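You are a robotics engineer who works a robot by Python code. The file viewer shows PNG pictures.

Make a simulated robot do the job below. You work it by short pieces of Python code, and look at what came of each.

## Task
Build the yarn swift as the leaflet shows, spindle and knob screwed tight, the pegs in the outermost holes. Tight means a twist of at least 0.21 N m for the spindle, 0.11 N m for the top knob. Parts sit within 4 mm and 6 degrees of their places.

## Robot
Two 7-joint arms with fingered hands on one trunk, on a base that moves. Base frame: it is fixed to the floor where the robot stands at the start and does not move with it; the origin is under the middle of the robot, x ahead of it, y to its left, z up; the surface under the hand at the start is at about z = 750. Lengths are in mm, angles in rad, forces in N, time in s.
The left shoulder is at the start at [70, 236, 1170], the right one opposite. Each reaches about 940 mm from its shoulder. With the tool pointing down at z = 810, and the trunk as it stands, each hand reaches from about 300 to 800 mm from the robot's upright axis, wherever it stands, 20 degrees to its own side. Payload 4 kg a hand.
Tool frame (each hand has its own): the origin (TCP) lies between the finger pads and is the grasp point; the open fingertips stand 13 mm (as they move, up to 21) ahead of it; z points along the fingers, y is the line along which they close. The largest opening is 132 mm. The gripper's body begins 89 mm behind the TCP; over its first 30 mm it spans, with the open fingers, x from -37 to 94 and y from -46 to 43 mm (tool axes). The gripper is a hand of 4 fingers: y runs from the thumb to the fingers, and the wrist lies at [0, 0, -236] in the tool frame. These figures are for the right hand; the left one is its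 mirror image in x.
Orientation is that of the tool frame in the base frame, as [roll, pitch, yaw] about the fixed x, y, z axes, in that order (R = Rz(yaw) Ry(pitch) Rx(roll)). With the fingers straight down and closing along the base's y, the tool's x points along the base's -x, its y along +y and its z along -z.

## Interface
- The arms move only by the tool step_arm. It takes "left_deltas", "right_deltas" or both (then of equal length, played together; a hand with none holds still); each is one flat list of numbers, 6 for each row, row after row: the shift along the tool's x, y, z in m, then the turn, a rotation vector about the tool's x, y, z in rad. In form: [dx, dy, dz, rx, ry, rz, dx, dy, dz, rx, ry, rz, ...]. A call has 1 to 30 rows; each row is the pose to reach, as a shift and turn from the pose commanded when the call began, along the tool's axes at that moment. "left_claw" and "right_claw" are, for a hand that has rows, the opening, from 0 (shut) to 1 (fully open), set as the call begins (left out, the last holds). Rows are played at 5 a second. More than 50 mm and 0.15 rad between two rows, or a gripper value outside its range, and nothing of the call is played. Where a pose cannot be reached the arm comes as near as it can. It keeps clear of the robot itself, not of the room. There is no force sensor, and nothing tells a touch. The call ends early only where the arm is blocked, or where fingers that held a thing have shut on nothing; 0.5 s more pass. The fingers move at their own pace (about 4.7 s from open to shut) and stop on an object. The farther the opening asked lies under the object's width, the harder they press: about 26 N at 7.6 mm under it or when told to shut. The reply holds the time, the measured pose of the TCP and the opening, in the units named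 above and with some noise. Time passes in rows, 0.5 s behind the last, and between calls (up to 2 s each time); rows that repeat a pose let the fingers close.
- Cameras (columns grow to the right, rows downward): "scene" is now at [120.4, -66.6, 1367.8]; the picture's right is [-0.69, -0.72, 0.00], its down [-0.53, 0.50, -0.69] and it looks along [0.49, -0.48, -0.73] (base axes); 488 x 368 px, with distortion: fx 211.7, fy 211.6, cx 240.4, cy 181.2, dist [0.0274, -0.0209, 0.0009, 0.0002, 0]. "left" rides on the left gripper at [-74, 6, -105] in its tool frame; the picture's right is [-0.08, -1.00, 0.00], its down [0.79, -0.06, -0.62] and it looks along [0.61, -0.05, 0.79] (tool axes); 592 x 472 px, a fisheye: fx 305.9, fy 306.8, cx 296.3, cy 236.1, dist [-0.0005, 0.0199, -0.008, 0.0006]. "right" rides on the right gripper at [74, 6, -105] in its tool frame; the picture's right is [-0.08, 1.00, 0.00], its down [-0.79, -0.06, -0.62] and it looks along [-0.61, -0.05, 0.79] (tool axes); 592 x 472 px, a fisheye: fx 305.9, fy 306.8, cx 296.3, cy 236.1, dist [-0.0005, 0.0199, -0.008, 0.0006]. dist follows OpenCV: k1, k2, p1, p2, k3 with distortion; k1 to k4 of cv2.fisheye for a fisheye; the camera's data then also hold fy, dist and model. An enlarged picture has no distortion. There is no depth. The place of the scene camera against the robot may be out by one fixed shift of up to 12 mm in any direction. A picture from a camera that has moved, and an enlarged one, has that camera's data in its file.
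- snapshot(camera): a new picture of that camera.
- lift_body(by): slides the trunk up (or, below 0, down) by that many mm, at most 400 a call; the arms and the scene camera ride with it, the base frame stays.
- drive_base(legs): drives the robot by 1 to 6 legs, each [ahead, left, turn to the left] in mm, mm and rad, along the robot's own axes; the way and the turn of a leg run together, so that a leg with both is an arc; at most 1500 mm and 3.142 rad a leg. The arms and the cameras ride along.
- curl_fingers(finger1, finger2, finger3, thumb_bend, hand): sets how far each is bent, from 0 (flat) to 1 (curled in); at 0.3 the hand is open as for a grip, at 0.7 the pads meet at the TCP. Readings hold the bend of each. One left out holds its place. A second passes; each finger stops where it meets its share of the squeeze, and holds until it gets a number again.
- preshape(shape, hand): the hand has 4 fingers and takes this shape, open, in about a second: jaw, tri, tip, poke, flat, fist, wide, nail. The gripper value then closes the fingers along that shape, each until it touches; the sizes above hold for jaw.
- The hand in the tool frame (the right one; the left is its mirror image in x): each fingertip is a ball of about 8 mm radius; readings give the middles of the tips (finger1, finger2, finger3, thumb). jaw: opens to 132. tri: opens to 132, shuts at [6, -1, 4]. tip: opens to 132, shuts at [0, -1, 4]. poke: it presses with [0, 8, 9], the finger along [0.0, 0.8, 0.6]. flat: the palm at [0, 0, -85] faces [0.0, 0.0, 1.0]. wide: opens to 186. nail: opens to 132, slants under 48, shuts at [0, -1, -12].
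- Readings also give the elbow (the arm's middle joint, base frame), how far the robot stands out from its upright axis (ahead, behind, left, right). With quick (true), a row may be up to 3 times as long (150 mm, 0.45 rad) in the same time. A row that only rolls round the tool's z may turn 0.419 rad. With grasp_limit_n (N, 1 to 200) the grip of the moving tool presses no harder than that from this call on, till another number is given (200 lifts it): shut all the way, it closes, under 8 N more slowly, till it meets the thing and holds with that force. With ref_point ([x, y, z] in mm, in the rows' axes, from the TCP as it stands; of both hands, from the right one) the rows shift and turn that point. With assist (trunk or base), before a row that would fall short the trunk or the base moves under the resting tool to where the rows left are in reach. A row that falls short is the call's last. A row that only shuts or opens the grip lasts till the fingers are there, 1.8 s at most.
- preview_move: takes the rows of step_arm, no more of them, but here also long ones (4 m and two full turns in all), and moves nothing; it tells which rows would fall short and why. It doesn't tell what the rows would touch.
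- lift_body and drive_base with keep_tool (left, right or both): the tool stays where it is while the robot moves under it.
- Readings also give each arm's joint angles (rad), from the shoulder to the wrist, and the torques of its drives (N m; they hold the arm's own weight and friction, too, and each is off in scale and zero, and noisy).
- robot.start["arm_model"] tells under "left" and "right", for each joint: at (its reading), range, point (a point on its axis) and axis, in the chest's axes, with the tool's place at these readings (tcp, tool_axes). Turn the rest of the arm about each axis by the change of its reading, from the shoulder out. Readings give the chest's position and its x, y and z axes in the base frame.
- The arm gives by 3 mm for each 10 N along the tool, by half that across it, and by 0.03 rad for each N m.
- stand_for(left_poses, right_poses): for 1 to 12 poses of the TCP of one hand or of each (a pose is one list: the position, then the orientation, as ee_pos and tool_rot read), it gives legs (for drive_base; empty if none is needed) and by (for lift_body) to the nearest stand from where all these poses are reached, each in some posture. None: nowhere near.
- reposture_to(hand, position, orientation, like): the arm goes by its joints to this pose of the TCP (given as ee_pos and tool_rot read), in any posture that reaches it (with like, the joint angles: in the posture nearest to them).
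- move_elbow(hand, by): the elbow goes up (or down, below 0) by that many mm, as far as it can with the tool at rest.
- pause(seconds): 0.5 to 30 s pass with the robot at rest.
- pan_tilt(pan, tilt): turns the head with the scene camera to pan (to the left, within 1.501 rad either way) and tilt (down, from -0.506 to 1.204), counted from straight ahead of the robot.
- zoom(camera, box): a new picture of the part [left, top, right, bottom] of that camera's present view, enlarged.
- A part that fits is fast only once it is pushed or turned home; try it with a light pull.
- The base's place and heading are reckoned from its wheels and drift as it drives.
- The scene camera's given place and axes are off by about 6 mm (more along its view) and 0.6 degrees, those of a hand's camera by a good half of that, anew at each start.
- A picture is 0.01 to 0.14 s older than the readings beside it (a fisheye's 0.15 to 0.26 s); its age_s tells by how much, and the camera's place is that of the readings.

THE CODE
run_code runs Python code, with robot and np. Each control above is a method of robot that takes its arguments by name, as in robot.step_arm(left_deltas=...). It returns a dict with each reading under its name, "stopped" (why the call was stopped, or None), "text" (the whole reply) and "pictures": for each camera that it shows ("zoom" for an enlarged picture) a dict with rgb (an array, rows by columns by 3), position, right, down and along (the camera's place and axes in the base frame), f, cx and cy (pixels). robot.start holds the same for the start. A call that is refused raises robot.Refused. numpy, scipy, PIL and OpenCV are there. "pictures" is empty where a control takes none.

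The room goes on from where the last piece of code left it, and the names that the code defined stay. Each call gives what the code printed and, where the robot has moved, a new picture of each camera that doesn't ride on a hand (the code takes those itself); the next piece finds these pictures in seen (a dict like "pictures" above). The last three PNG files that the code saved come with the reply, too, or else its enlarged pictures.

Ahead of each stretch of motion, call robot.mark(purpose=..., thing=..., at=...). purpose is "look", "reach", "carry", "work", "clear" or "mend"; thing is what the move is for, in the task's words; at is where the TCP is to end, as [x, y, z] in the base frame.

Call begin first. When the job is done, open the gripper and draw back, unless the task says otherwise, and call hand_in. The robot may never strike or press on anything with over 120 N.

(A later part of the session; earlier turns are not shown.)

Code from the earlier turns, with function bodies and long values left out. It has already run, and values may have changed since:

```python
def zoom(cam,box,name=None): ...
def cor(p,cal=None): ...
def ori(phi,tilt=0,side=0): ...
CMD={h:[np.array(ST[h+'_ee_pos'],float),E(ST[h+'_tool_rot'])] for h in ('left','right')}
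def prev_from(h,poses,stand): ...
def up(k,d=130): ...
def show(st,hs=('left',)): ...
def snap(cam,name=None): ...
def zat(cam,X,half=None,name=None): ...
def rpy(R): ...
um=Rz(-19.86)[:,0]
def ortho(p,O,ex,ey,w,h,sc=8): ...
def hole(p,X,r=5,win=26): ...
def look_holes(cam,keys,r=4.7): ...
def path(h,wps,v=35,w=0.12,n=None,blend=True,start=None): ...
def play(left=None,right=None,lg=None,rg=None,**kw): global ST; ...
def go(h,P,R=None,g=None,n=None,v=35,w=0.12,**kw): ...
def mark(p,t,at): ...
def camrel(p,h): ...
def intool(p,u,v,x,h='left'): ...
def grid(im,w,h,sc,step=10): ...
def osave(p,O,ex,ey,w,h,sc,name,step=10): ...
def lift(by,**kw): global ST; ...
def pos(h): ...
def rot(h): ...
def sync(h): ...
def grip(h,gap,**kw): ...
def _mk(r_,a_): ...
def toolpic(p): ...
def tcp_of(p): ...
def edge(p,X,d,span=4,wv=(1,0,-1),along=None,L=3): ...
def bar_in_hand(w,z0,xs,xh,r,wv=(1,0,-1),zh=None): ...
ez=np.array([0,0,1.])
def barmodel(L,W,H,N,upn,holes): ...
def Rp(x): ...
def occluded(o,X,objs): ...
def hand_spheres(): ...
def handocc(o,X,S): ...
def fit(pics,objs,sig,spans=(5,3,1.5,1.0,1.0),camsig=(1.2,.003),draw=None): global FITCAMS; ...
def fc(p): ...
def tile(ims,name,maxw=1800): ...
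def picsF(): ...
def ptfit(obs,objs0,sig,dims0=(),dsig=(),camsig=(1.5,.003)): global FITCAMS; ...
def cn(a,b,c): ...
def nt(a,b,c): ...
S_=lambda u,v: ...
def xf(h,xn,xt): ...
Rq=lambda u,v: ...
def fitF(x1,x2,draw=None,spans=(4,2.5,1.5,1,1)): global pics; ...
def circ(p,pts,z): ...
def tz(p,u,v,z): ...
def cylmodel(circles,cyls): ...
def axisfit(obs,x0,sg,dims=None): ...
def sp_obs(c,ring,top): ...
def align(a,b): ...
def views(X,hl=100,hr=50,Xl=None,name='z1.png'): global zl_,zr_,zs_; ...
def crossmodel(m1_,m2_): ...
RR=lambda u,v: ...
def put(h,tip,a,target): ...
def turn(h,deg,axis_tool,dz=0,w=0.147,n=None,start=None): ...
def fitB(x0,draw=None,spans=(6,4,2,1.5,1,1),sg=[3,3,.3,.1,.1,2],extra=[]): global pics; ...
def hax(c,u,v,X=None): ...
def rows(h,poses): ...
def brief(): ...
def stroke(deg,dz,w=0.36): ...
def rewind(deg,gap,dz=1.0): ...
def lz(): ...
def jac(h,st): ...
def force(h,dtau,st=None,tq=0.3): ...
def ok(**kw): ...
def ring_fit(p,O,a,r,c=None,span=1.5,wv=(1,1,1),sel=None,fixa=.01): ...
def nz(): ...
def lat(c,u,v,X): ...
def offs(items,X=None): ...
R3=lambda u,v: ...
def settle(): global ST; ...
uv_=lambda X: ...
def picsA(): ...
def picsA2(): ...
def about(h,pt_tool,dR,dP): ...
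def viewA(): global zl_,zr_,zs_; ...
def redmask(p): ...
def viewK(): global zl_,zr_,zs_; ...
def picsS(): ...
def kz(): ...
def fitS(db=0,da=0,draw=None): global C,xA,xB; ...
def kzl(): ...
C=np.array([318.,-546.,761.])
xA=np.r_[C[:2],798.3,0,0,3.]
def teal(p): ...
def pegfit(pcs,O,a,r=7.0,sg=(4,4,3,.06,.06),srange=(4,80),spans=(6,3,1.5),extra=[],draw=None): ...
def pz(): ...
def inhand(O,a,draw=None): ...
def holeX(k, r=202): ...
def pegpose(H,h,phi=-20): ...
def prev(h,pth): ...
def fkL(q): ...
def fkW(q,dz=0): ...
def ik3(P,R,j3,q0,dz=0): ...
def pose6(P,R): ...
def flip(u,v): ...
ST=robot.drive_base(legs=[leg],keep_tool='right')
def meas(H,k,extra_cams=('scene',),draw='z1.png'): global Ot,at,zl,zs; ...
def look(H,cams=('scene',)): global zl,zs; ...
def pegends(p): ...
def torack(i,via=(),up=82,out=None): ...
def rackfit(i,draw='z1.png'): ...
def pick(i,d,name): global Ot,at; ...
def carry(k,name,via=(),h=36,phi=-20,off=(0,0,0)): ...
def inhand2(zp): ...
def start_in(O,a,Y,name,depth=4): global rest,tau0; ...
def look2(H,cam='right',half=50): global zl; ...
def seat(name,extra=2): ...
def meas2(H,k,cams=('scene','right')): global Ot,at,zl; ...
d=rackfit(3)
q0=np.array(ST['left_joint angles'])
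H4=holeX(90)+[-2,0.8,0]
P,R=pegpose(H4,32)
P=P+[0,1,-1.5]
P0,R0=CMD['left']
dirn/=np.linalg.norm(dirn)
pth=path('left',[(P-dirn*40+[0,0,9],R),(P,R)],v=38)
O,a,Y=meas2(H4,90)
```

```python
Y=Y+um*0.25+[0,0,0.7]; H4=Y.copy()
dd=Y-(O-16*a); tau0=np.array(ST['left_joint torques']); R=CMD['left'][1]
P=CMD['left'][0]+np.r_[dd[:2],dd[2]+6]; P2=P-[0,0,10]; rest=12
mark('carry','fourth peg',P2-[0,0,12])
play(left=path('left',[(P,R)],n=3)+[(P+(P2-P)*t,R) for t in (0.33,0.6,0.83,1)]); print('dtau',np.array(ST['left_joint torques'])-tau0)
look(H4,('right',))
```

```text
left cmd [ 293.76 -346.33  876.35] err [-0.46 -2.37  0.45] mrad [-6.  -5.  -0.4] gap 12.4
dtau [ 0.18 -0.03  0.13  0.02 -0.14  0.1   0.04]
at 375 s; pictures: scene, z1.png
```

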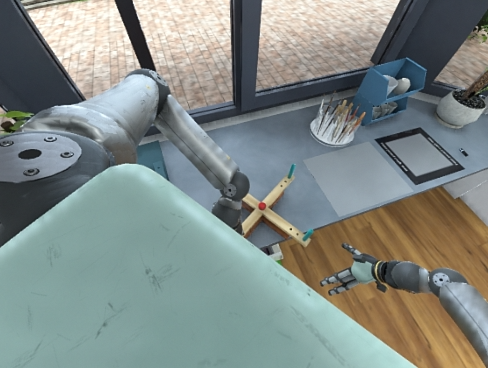

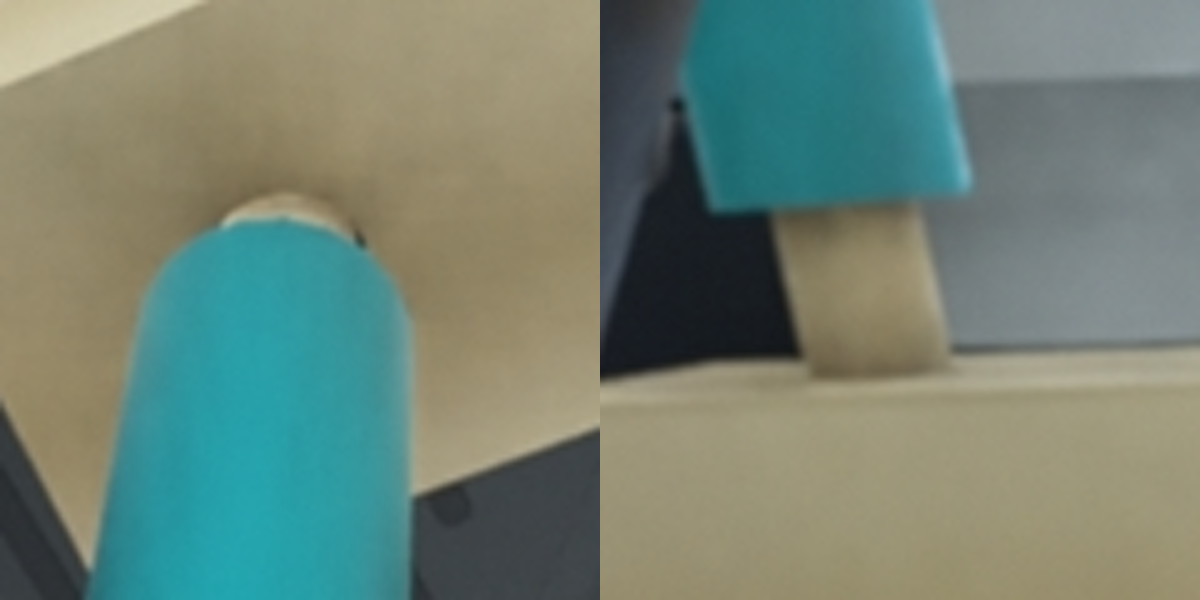

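```python
P=CMD['left'][0]+[-1.0,-0.5,-13.3]; mark('work','fourth peg',P)
play(left=path('left',[(P,CMD['left'][1])],n=5)); print('dtau',np.array(ST['left_joint torques'])-tau0); look(H4,('right',))
```

```text
left cmd [ 292.76 -346.83  863.05] err [-1.66 -4.07  1.35] mrad [-5.1 -5.4 -0.4] gap 12.4
dtau [-0.42 -0.19 -0.16  0.24  0.   -0.04  0.04]
at 376 s; pictures: scene, z1.png
```

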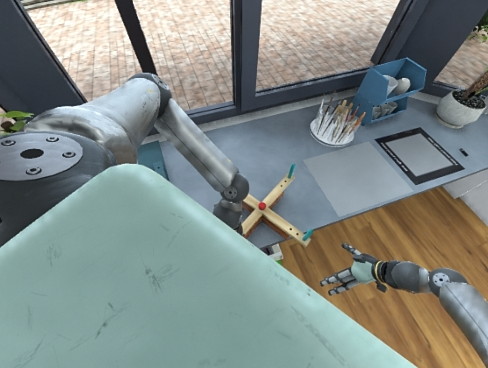

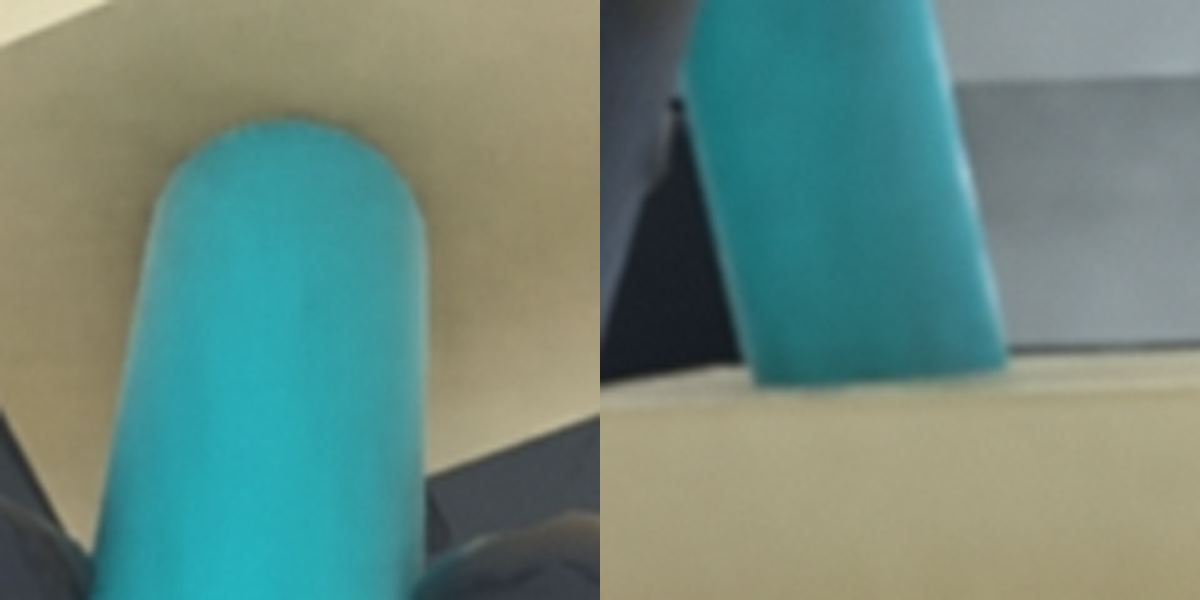

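```python
P0,R0=CMD['left']; Pe=np.array([500,-330,1000.])
pth=path('left',[(P0+[0,0,45]+um*3,R0),(P0+[0,0,88]+um*18,R0),(Pe,ori(-20))],v=38)
ok(left=pth); mark('clear','fourth peg',Pe); grip('left',41); play(left=pth,lg=132); settle()
fitS()
ps=zoom('scene',[205,150,325,255]); pl=snap('left'); pr=snap('right')
tile([ps['rgb'],pl['rgb'],pr['rgb'][::-1,::-1]],'z1.png'); show(ST,['left','right'])
```

```text
left cmd [ 292.76 -346.83  863.05] err [-1.66 -4.07  1.45] mrad [-7.5 -3.4 -0.4] gap 40.4
left cmd [ 500. -330. 1000.] err [-0.8 -2.4  0. ] mrad [-6.4 -4.1  5.5] gap 132.0
settled [ 499.3 -332.1 1000. ] [0.1 0.3 0. ]
scene [ 1.03  1.74 -1.59] [ 5.92 -2.52  0.86]
right [-1.22  2.33  1.36] [ 6.4  -1.89  3.68]
sd of last-first [0.13 0.1  0.11 0.06 0.05 0.04]
[ 322.73 -549.58  749.04    0.09    0.21    8.33] [ 322.08 -549.68  797.95    0.31    0.19    7.59]
t 380.7 stopped None chest [40.2, -134.5, 1430.8]
left [499.3, -332.1, 1000.0] [-3.139, 0.008, 2.798] gap 132.0 
 q [1.497, 1.62, -1.99, 2.297, -1.185, -0.319, -1.489] 
 tau [4.66, 0.17, 6.42, 0.98, -0.03, -0.23, 0.11] 
 tips [[-23.0, 102.3, -12.2], [-0.1, 74.4, 5.4], [23.1, 100.6, -11.2], [-0.2, -76.3, 4.4]] elbow [637.6, -106.8, 1417.4]
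right [-10.5, -604.6, 798.8] [-3.138, 0.556, -2.968] gap 132.0 
 q [0.606, 0.703, -1.22, 1.344, -0.838, -0.051, -1.271] 
 tau [9.85, 5.49, 6.7, 4.78, 0.36, 0.33, -0.04] 
 tips [[22.5, 102.8, -12.3], [0.2, 73.8, 4.6], [-23.2, 102.0, -11.0], [-0.5, -75.6, 3.9]] elbow [-336.6, -455.6, 1200.9]
at 381 s; pictures: scene, z1.png
```

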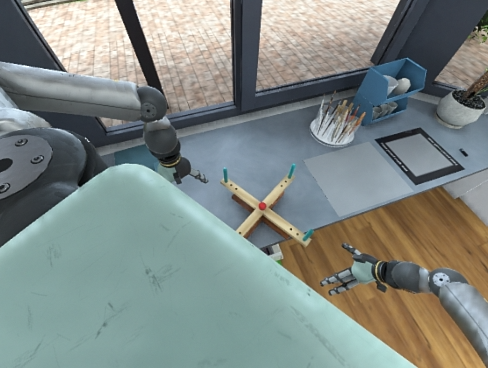

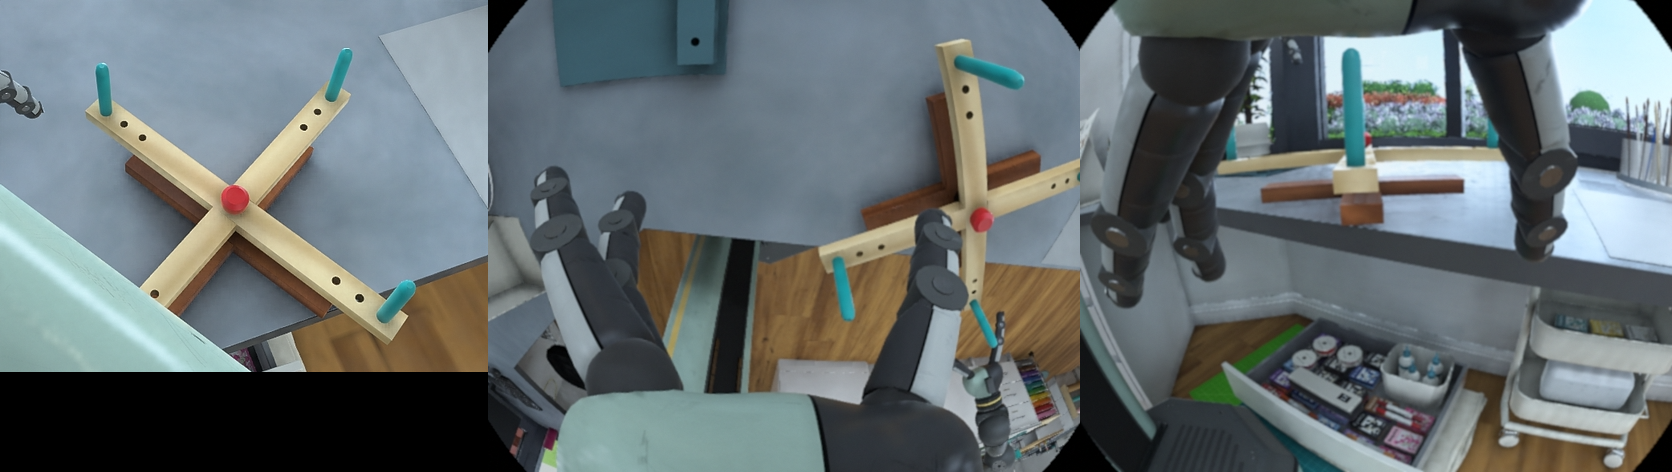

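```python
ims=[]
for k,cam in ((0,'left'),(90,'left'),(180,'right'),(-90,'scene')):
    H=holeX(k); p=zat(cam,H+[0,0,45],75 if cam!='scene' else 41)
    pcs=[(p,cor(p))]
    if k in (0,180): p2=zat('scene',H+[0,0,45]); pcs.append((p2,cor(p2)))
    O_,a_=pegfit(pcs,H,ez*1.,r=7.9,sg=(4,4,.5,.05,.05),spans=(8,4,1.5)); print(k,'lean',np.degrees(np.arccos(a_[2])).round(1),'radius',np.linalg.norm(O_[:2]-xA[:2]).round(1))
    ims.append(p['rgb'][::-1,::-1] if cam=='right' else p['rgb'])
ims.append(zat('left',np.r_[C[:2],800],55)['rgb'])
tile(ims,'z1.png')
```

```text
O [ 517.3  -520.51  816.3 ] axis [-0.004, 0.003, 1.0] rms 0.34
[40, 40]
0 lean 0.3 radius 197.4
O [ 294.83 -350.21  816.3 ] axis [0.001, -0.0, 1.0] rms 0.14
[40]
90 lean 0.0 radius 201.3
O [ 120.41 -575.17  816.3 ] axis [0.002, 0.003, 1.0] rms 0.55
[40, 40]
180 lean 0.2 radius 203.3
O [ 346.41 -751.51  816.3 ] axis [-0.0, -0.003, 1.0] rms 0.15
[40]
-90 lean 0.2 radius 203.3
at 381 s; pictures: z1.png
```

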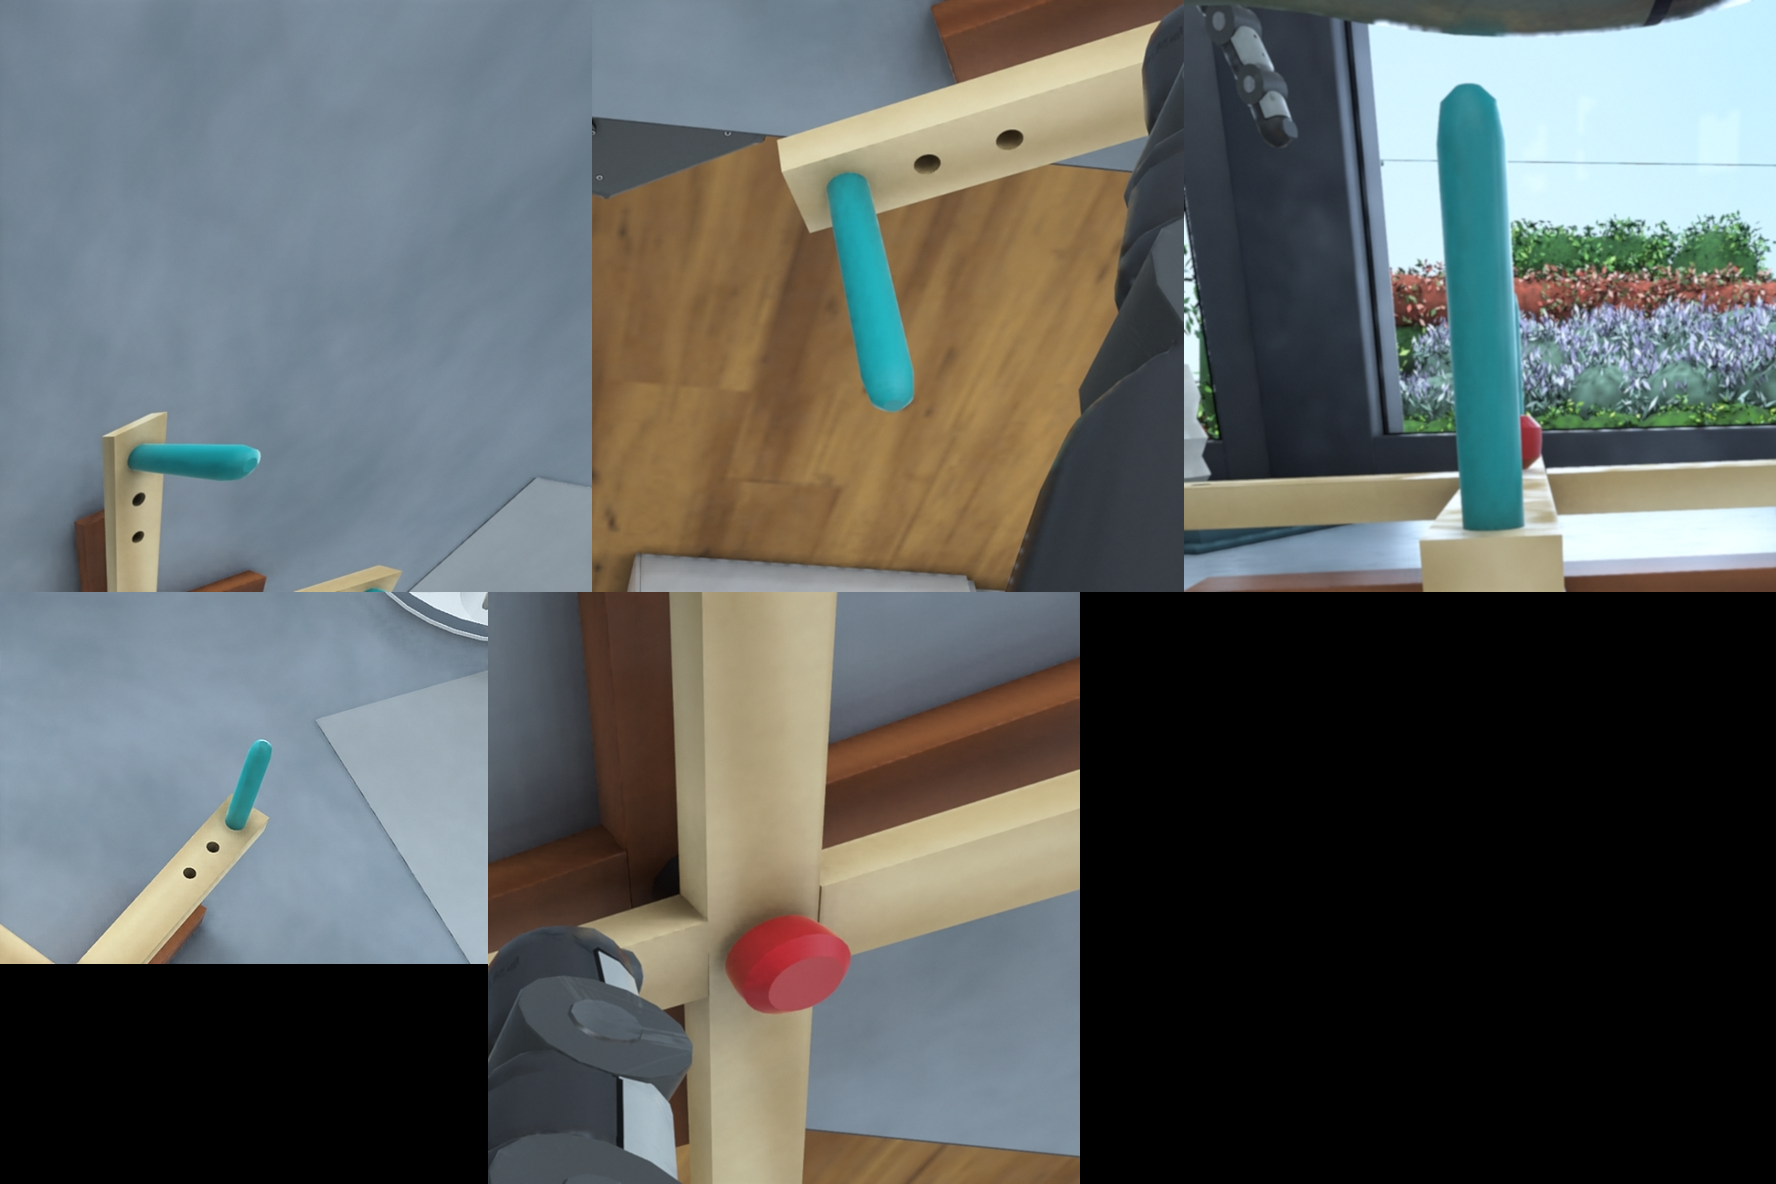

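Request:
hand_in()

```text
Handed in.
```

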